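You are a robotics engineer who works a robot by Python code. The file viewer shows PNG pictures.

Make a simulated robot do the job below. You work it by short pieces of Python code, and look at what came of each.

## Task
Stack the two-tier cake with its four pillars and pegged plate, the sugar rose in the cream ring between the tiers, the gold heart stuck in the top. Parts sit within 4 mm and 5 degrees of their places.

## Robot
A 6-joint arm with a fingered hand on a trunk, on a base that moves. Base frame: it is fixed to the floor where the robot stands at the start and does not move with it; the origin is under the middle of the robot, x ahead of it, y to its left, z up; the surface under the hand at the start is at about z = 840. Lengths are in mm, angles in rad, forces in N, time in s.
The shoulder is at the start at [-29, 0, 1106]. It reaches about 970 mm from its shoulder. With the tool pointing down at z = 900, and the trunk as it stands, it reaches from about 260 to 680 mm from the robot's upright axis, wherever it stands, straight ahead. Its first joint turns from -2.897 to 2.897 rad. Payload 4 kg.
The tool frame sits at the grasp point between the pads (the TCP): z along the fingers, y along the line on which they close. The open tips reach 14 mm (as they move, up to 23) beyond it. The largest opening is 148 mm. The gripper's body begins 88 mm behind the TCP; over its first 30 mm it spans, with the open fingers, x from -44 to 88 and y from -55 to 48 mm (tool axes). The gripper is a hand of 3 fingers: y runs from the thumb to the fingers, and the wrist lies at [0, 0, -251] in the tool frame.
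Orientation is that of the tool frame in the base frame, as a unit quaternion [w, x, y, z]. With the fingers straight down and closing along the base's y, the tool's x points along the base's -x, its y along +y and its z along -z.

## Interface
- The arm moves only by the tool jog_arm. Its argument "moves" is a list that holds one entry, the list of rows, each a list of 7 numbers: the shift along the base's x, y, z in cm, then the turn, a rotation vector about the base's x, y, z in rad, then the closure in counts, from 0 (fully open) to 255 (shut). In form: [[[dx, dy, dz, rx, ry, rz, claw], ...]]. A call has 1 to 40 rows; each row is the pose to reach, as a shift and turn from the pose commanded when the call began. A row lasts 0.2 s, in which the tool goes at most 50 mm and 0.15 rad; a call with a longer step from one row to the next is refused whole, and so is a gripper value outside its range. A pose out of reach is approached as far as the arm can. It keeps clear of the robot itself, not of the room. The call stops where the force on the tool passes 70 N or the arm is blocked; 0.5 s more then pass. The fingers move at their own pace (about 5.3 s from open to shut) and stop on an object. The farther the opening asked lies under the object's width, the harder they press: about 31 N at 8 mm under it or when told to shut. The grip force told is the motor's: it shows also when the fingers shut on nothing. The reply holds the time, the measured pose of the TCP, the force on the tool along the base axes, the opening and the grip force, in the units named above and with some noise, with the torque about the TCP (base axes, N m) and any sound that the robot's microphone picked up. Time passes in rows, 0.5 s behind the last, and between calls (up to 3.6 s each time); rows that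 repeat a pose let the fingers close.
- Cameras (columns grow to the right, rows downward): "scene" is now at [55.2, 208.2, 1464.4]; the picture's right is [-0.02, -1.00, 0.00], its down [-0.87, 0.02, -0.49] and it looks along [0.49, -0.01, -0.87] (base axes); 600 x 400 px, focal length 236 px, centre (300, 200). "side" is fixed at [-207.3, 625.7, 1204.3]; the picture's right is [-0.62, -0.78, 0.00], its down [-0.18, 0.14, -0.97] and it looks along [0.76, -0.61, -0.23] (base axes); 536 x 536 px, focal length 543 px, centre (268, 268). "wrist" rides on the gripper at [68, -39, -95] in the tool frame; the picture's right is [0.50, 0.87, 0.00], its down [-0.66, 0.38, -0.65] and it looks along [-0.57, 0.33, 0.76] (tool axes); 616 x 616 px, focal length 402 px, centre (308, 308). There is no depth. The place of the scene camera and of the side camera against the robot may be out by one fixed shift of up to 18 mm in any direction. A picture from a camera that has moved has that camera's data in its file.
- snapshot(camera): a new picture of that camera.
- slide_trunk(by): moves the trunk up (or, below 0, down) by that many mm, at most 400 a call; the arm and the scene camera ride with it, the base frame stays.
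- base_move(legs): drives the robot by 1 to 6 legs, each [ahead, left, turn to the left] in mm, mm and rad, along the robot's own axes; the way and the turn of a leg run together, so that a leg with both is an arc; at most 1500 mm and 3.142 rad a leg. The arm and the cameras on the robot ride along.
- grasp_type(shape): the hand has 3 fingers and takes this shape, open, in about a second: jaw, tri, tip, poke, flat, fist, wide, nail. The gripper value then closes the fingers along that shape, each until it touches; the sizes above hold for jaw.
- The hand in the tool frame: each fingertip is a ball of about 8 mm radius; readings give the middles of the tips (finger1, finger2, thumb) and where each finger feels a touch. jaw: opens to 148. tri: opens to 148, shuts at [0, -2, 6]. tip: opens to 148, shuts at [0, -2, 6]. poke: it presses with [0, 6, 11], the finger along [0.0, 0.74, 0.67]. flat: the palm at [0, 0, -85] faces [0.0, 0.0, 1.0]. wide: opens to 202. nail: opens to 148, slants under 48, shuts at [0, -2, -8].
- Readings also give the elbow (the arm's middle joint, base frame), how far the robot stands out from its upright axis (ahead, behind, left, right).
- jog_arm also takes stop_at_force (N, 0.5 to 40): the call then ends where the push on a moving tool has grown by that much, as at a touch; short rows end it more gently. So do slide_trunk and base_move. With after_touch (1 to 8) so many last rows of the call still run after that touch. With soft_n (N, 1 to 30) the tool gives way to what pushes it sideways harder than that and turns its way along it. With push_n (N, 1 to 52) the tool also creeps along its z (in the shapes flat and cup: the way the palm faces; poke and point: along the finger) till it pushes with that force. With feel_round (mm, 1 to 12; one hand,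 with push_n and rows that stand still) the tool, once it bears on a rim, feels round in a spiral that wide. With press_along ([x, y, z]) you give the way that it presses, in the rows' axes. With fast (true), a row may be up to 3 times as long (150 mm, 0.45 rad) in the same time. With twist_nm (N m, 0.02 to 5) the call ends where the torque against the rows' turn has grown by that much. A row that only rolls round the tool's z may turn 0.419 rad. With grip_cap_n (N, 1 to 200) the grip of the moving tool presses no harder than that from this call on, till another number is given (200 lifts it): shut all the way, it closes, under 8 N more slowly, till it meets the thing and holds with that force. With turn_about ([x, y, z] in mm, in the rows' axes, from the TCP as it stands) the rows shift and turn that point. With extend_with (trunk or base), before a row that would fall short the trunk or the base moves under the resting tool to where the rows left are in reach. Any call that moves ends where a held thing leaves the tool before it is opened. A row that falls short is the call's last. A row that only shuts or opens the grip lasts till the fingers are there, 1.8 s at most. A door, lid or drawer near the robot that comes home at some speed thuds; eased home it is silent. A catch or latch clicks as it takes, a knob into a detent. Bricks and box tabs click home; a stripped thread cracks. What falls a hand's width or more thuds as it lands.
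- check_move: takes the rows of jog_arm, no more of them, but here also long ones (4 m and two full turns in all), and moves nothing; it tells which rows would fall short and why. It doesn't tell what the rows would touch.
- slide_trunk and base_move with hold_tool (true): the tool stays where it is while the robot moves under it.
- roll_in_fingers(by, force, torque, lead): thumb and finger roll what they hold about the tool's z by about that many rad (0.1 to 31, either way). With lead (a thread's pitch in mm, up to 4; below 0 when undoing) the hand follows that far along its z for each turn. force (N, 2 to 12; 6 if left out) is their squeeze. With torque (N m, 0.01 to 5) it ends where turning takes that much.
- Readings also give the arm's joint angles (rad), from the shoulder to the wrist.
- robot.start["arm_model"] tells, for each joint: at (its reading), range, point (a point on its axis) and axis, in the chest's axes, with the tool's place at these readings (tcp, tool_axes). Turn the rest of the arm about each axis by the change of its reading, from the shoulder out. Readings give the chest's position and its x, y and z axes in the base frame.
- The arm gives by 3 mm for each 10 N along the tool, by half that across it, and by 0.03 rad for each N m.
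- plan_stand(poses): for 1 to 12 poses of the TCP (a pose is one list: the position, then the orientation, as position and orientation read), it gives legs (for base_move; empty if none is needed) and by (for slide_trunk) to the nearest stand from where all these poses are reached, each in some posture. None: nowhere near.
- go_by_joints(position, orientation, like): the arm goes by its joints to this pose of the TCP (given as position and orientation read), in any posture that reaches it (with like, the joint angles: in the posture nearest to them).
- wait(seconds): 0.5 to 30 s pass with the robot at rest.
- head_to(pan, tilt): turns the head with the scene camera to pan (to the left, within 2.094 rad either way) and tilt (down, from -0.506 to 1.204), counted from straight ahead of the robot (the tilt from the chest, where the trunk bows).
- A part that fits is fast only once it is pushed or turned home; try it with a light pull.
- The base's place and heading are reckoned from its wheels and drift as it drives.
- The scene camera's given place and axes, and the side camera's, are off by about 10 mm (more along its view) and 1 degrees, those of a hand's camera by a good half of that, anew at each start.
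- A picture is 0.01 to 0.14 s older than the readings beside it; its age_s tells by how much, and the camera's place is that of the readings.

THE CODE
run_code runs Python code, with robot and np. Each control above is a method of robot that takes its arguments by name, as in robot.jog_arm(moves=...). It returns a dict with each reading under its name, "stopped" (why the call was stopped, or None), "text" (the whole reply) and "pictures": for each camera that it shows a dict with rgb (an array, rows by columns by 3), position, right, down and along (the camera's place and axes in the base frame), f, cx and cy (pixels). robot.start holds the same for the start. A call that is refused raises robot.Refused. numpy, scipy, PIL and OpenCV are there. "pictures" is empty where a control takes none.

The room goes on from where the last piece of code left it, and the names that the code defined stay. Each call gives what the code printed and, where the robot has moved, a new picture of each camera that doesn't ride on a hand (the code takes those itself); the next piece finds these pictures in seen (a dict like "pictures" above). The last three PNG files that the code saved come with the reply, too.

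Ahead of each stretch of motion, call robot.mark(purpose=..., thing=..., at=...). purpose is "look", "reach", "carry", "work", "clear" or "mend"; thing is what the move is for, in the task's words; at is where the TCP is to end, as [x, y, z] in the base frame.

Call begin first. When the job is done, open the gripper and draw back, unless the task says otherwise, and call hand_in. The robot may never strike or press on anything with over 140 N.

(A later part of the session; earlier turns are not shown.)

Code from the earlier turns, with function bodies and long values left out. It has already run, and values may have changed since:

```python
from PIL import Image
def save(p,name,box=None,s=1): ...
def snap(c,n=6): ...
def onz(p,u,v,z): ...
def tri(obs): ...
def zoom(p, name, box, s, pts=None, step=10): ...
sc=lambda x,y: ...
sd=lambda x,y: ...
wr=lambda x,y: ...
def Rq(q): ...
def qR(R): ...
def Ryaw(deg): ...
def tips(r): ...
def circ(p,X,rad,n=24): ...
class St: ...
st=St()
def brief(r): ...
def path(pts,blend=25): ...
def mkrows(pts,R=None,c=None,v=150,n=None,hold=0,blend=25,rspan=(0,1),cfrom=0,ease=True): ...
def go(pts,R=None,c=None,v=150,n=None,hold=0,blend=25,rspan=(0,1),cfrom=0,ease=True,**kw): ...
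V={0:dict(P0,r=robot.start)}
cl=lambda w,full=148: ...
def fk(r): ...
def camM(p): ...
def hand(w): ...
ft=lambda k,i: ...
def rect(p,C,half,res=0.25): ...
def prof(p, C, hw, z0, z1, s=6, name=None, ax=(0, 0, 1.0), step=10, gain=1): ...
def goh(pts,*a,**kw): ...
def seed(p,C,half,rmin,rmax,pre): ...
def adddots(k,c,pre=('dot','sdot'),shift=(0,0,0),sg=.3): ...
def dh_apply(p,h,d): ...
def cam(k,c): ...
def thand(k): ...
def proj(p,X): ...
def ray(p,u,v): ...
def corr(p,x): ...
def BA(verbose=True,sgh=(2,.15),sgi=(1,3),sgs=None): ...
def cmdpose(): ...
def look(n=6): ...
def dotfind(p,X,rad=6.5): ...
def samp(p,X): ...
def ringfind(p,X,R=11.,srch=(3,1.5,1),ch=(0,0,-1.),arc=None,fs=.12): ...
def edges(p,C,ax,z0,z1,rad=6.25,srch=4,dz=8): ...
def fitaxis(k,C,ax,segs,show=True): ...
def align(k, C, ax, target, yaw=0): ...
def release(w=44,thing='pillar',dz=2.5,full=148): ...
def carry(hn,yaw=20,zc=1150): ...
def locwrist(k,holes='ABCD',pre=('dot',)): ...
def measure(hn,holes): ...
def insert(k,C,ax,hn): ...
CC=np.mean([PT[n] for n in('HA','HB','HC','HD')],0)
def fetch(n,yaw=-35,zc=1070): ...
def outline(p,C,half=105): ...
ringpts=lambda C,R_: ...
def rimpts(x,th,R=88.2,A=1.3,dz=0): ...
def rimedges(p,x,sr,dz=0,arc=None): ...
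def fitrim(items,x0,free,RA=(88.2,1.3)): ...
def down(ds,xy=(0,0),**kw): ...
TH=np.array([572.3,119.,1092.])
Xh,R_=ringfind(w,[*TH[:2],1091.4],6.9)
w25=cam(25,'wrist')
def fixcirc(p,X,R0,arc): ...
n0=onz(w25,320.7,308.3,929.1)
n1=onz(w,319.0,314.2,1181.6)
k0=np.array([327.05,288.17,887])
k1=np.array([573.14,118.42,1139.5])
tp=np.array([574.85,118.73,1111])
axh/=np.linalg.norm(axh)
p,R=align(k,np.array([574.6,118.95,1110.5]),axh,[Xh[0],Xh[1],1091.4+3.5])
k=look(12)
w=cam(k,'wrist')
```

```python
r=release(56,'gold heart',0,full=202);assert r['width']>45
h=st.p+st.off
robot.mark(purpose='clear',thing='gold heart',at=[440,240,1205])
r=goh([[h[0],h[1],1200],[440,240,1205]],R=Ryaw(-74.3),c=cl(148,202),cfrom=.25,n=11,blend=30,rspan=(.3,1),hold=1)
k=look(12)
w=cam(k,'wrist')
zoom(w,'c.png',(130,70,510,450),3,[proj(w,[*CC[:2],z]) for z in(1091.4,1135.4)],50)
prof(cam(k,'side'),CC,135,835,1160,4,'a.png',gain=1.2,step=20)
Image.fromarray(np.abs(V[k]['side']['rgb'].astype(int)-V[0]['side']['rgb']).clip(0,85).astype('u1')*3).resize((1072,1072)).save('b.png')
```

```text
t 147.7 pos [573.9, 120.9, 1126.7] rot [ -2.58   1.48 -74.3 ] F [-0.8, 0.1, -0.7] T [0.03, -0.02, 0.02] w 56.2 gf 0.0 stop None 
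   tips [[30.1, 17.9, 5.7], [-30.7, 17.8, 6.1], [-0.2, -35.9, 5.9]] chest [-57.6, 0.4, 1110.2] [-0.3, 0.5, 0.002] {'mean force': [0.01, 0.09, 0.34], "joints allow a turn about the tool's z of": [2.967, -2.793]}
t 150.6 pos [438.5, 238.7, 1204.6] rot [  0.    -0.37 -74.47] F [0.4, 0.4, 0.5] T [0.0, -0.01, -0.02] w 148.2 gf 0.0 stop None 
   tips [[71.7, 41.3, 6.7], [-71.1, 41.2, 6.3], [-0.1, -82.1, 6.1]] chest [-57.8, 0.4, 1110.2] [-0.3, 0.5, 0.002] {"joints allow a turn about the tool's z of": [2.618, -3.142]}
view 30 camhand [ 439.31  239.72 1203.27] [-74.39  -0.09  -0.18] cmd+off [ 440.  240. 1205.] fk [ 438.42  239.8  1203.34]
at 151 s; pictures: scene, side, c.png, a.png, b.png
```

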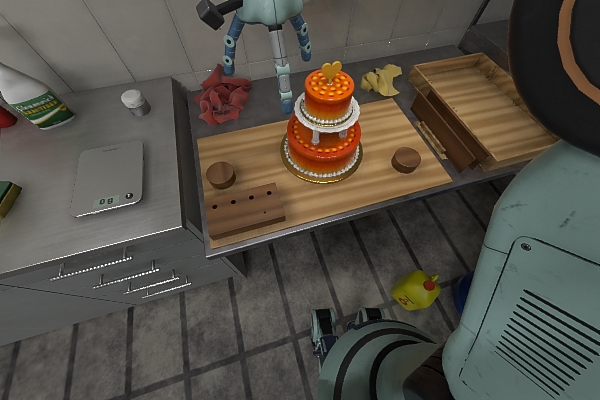

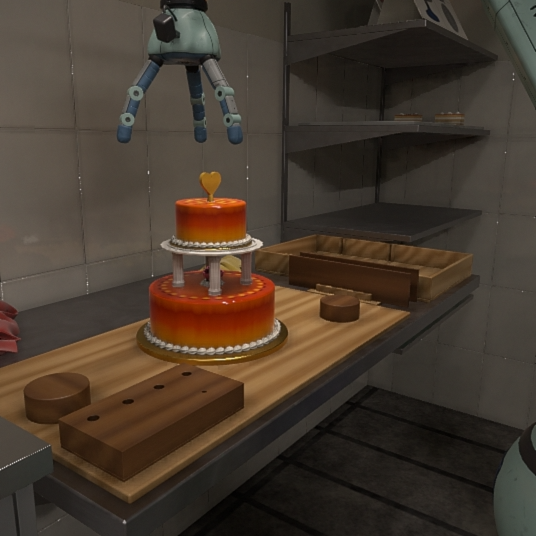

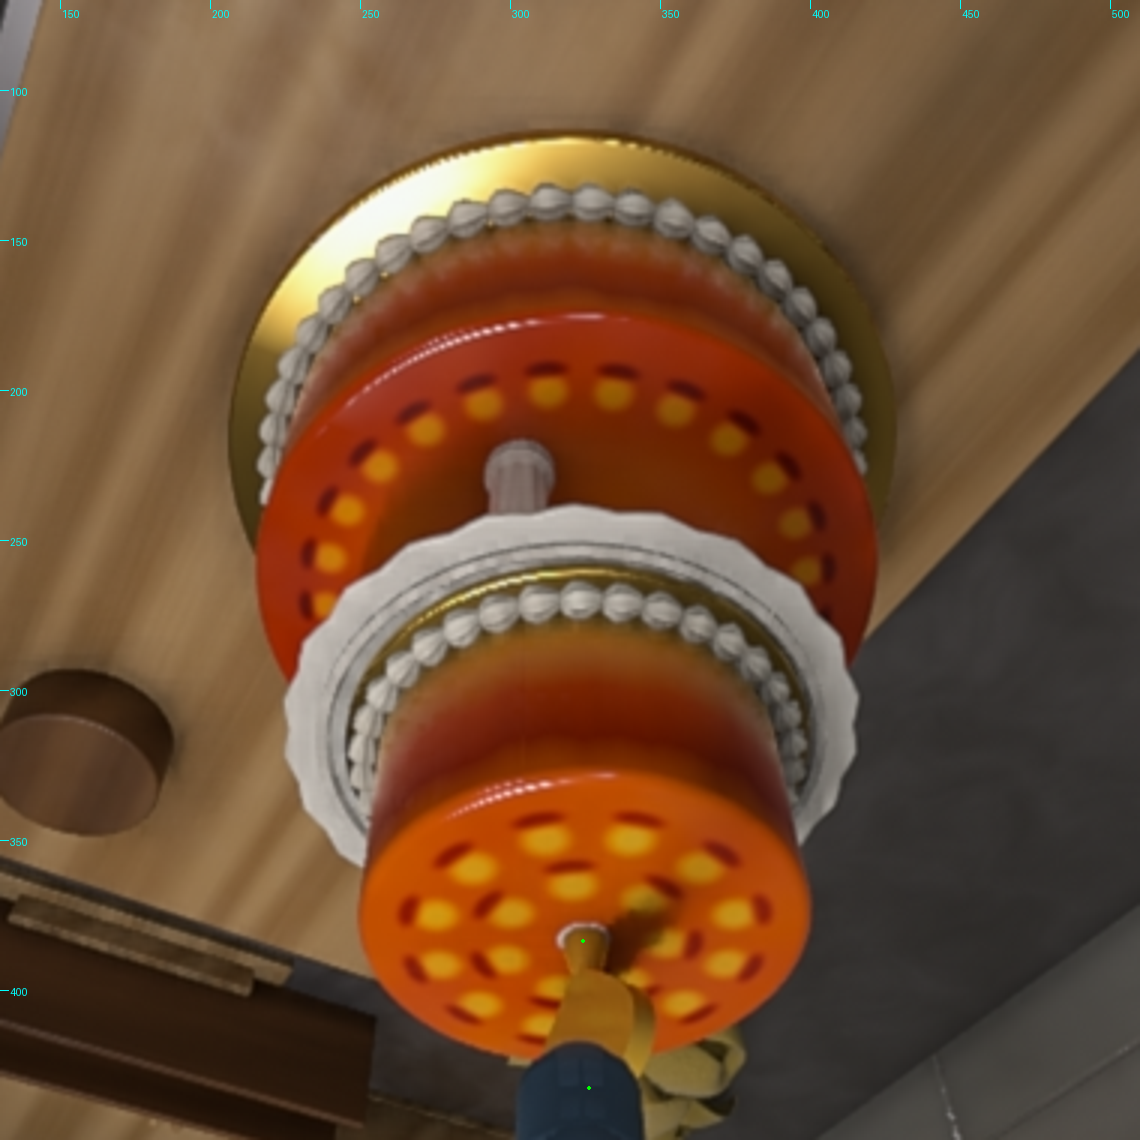

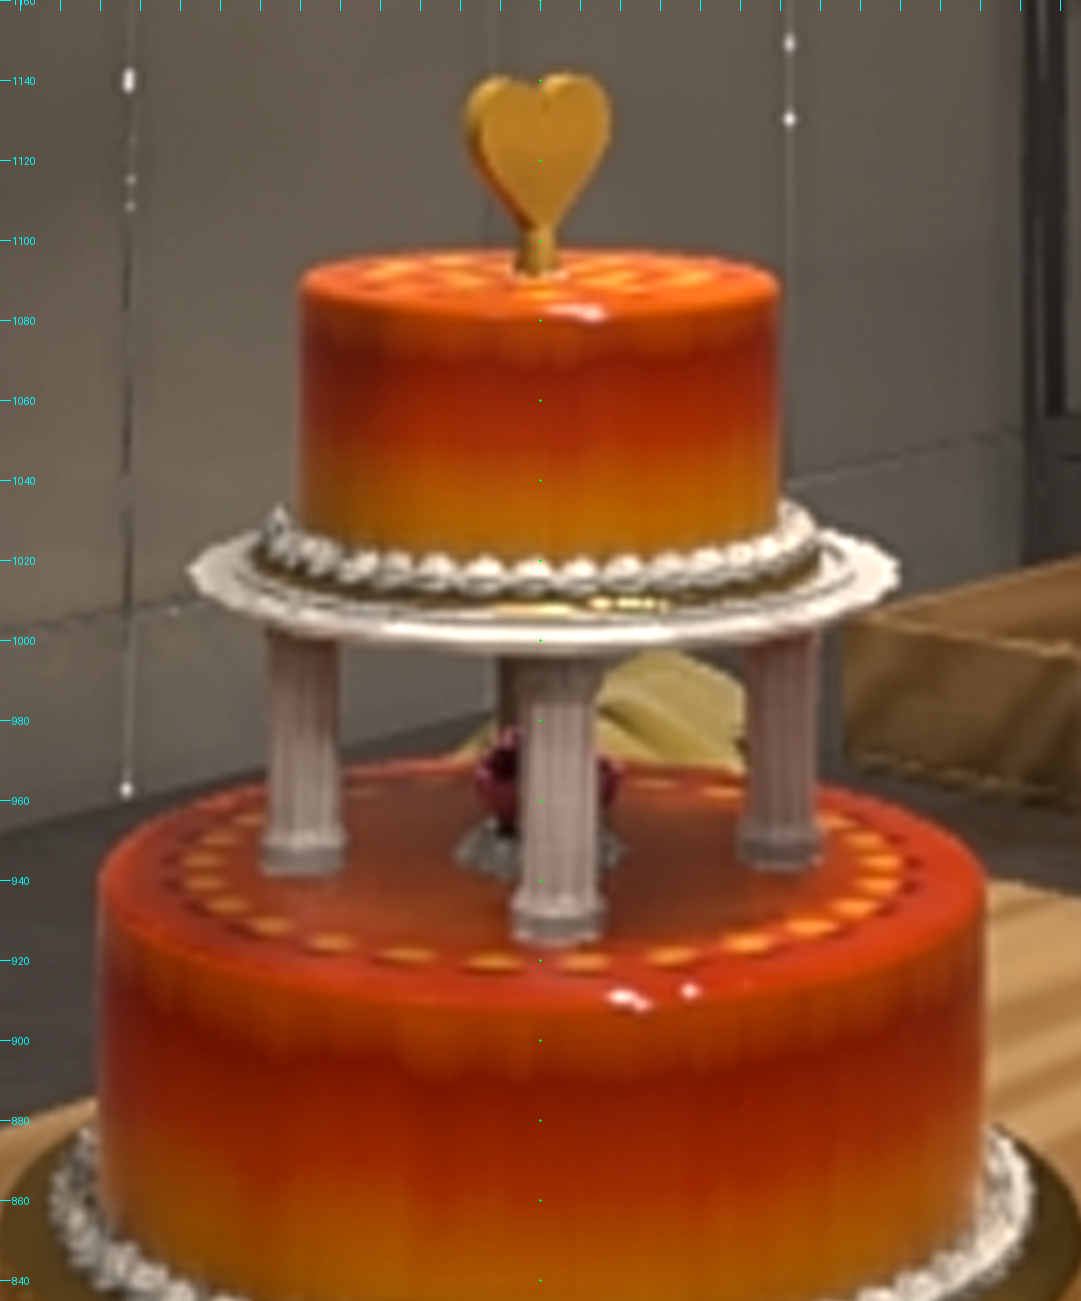

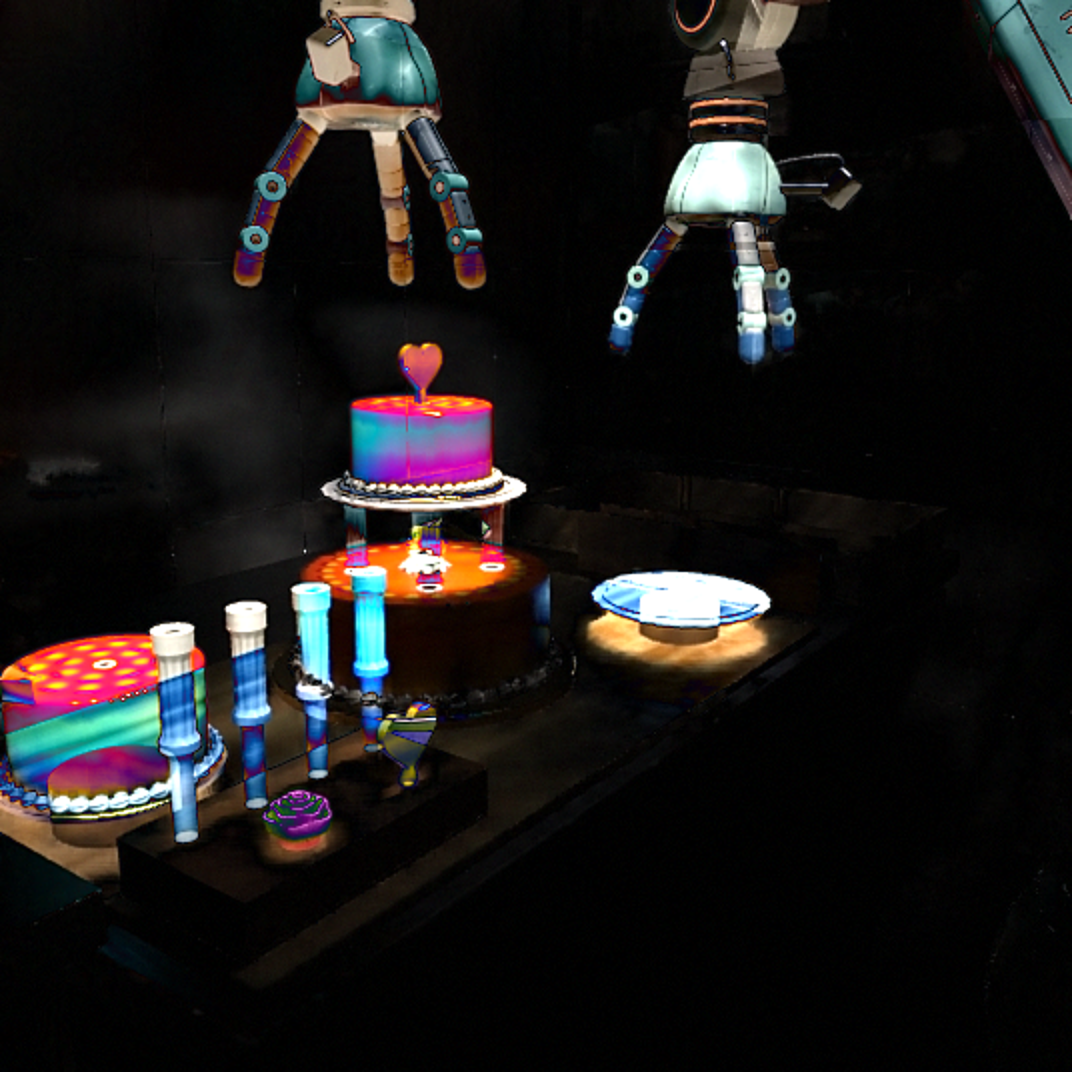

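```python
X,e=tri([(cam(12,'wrist'),733/2,35/2),(cam(14,'wrist'),388/2,312/2)]);print('rose top - centre',X-CC,e)
Image.fromarray(np.hstack([prof(cam(k,c),CC,35,1080,1155,7) for c in['side','scene','wrist']])).save('a.png')
Image.fromarray(np.hstack([prof(cam(kk,'side'),CC,35,930,995,7,gain=g) for kk,g in[(12,1.2),(16,1.2),(k,2)]])).save('b.png')
```

```text
rose top - centre [ 0.17 -0.95 33.64] [array([0.08, 0.25]), array([-0.13, -0.16])]
at 151 s; pictures: a.png, b.png
```

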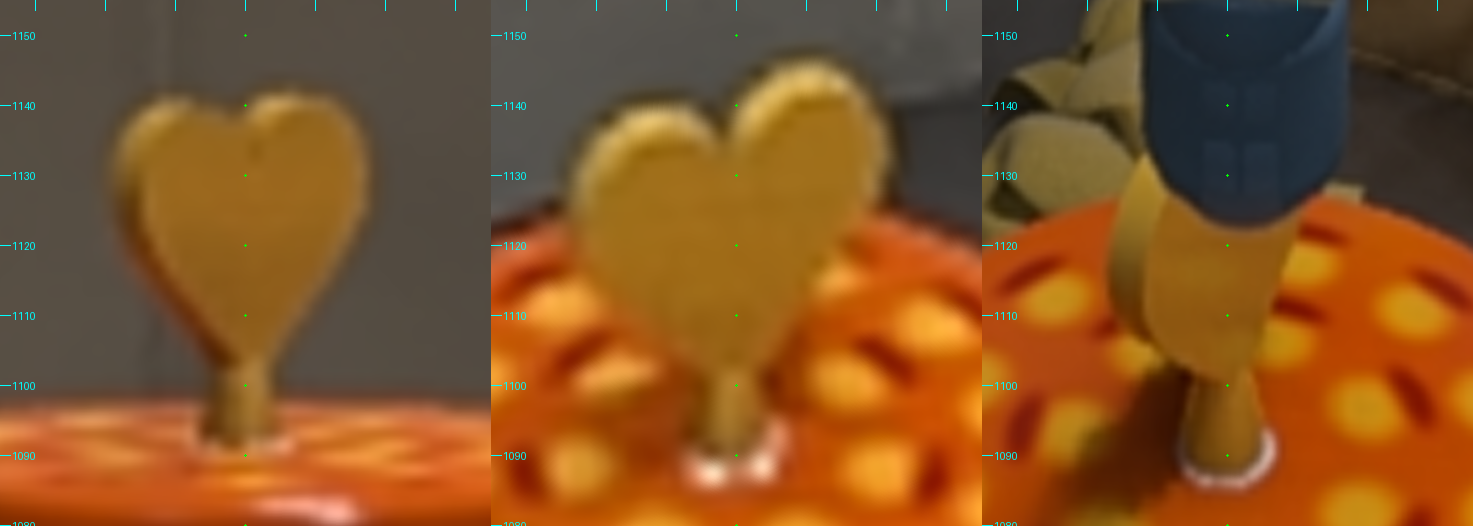

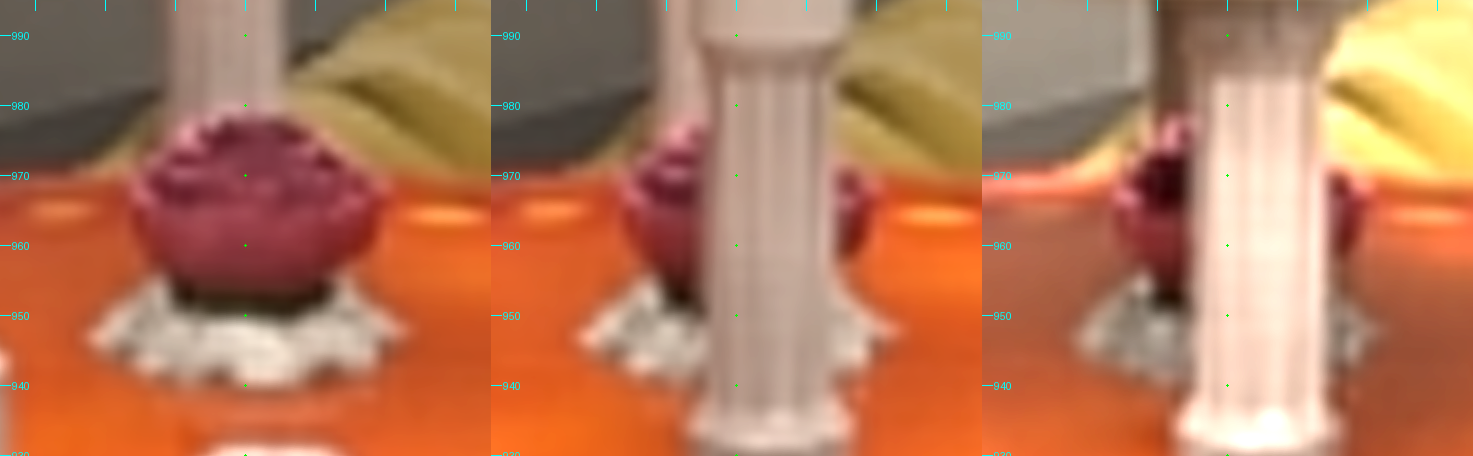

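Request:
hand_in()

```text
Handed in.
```

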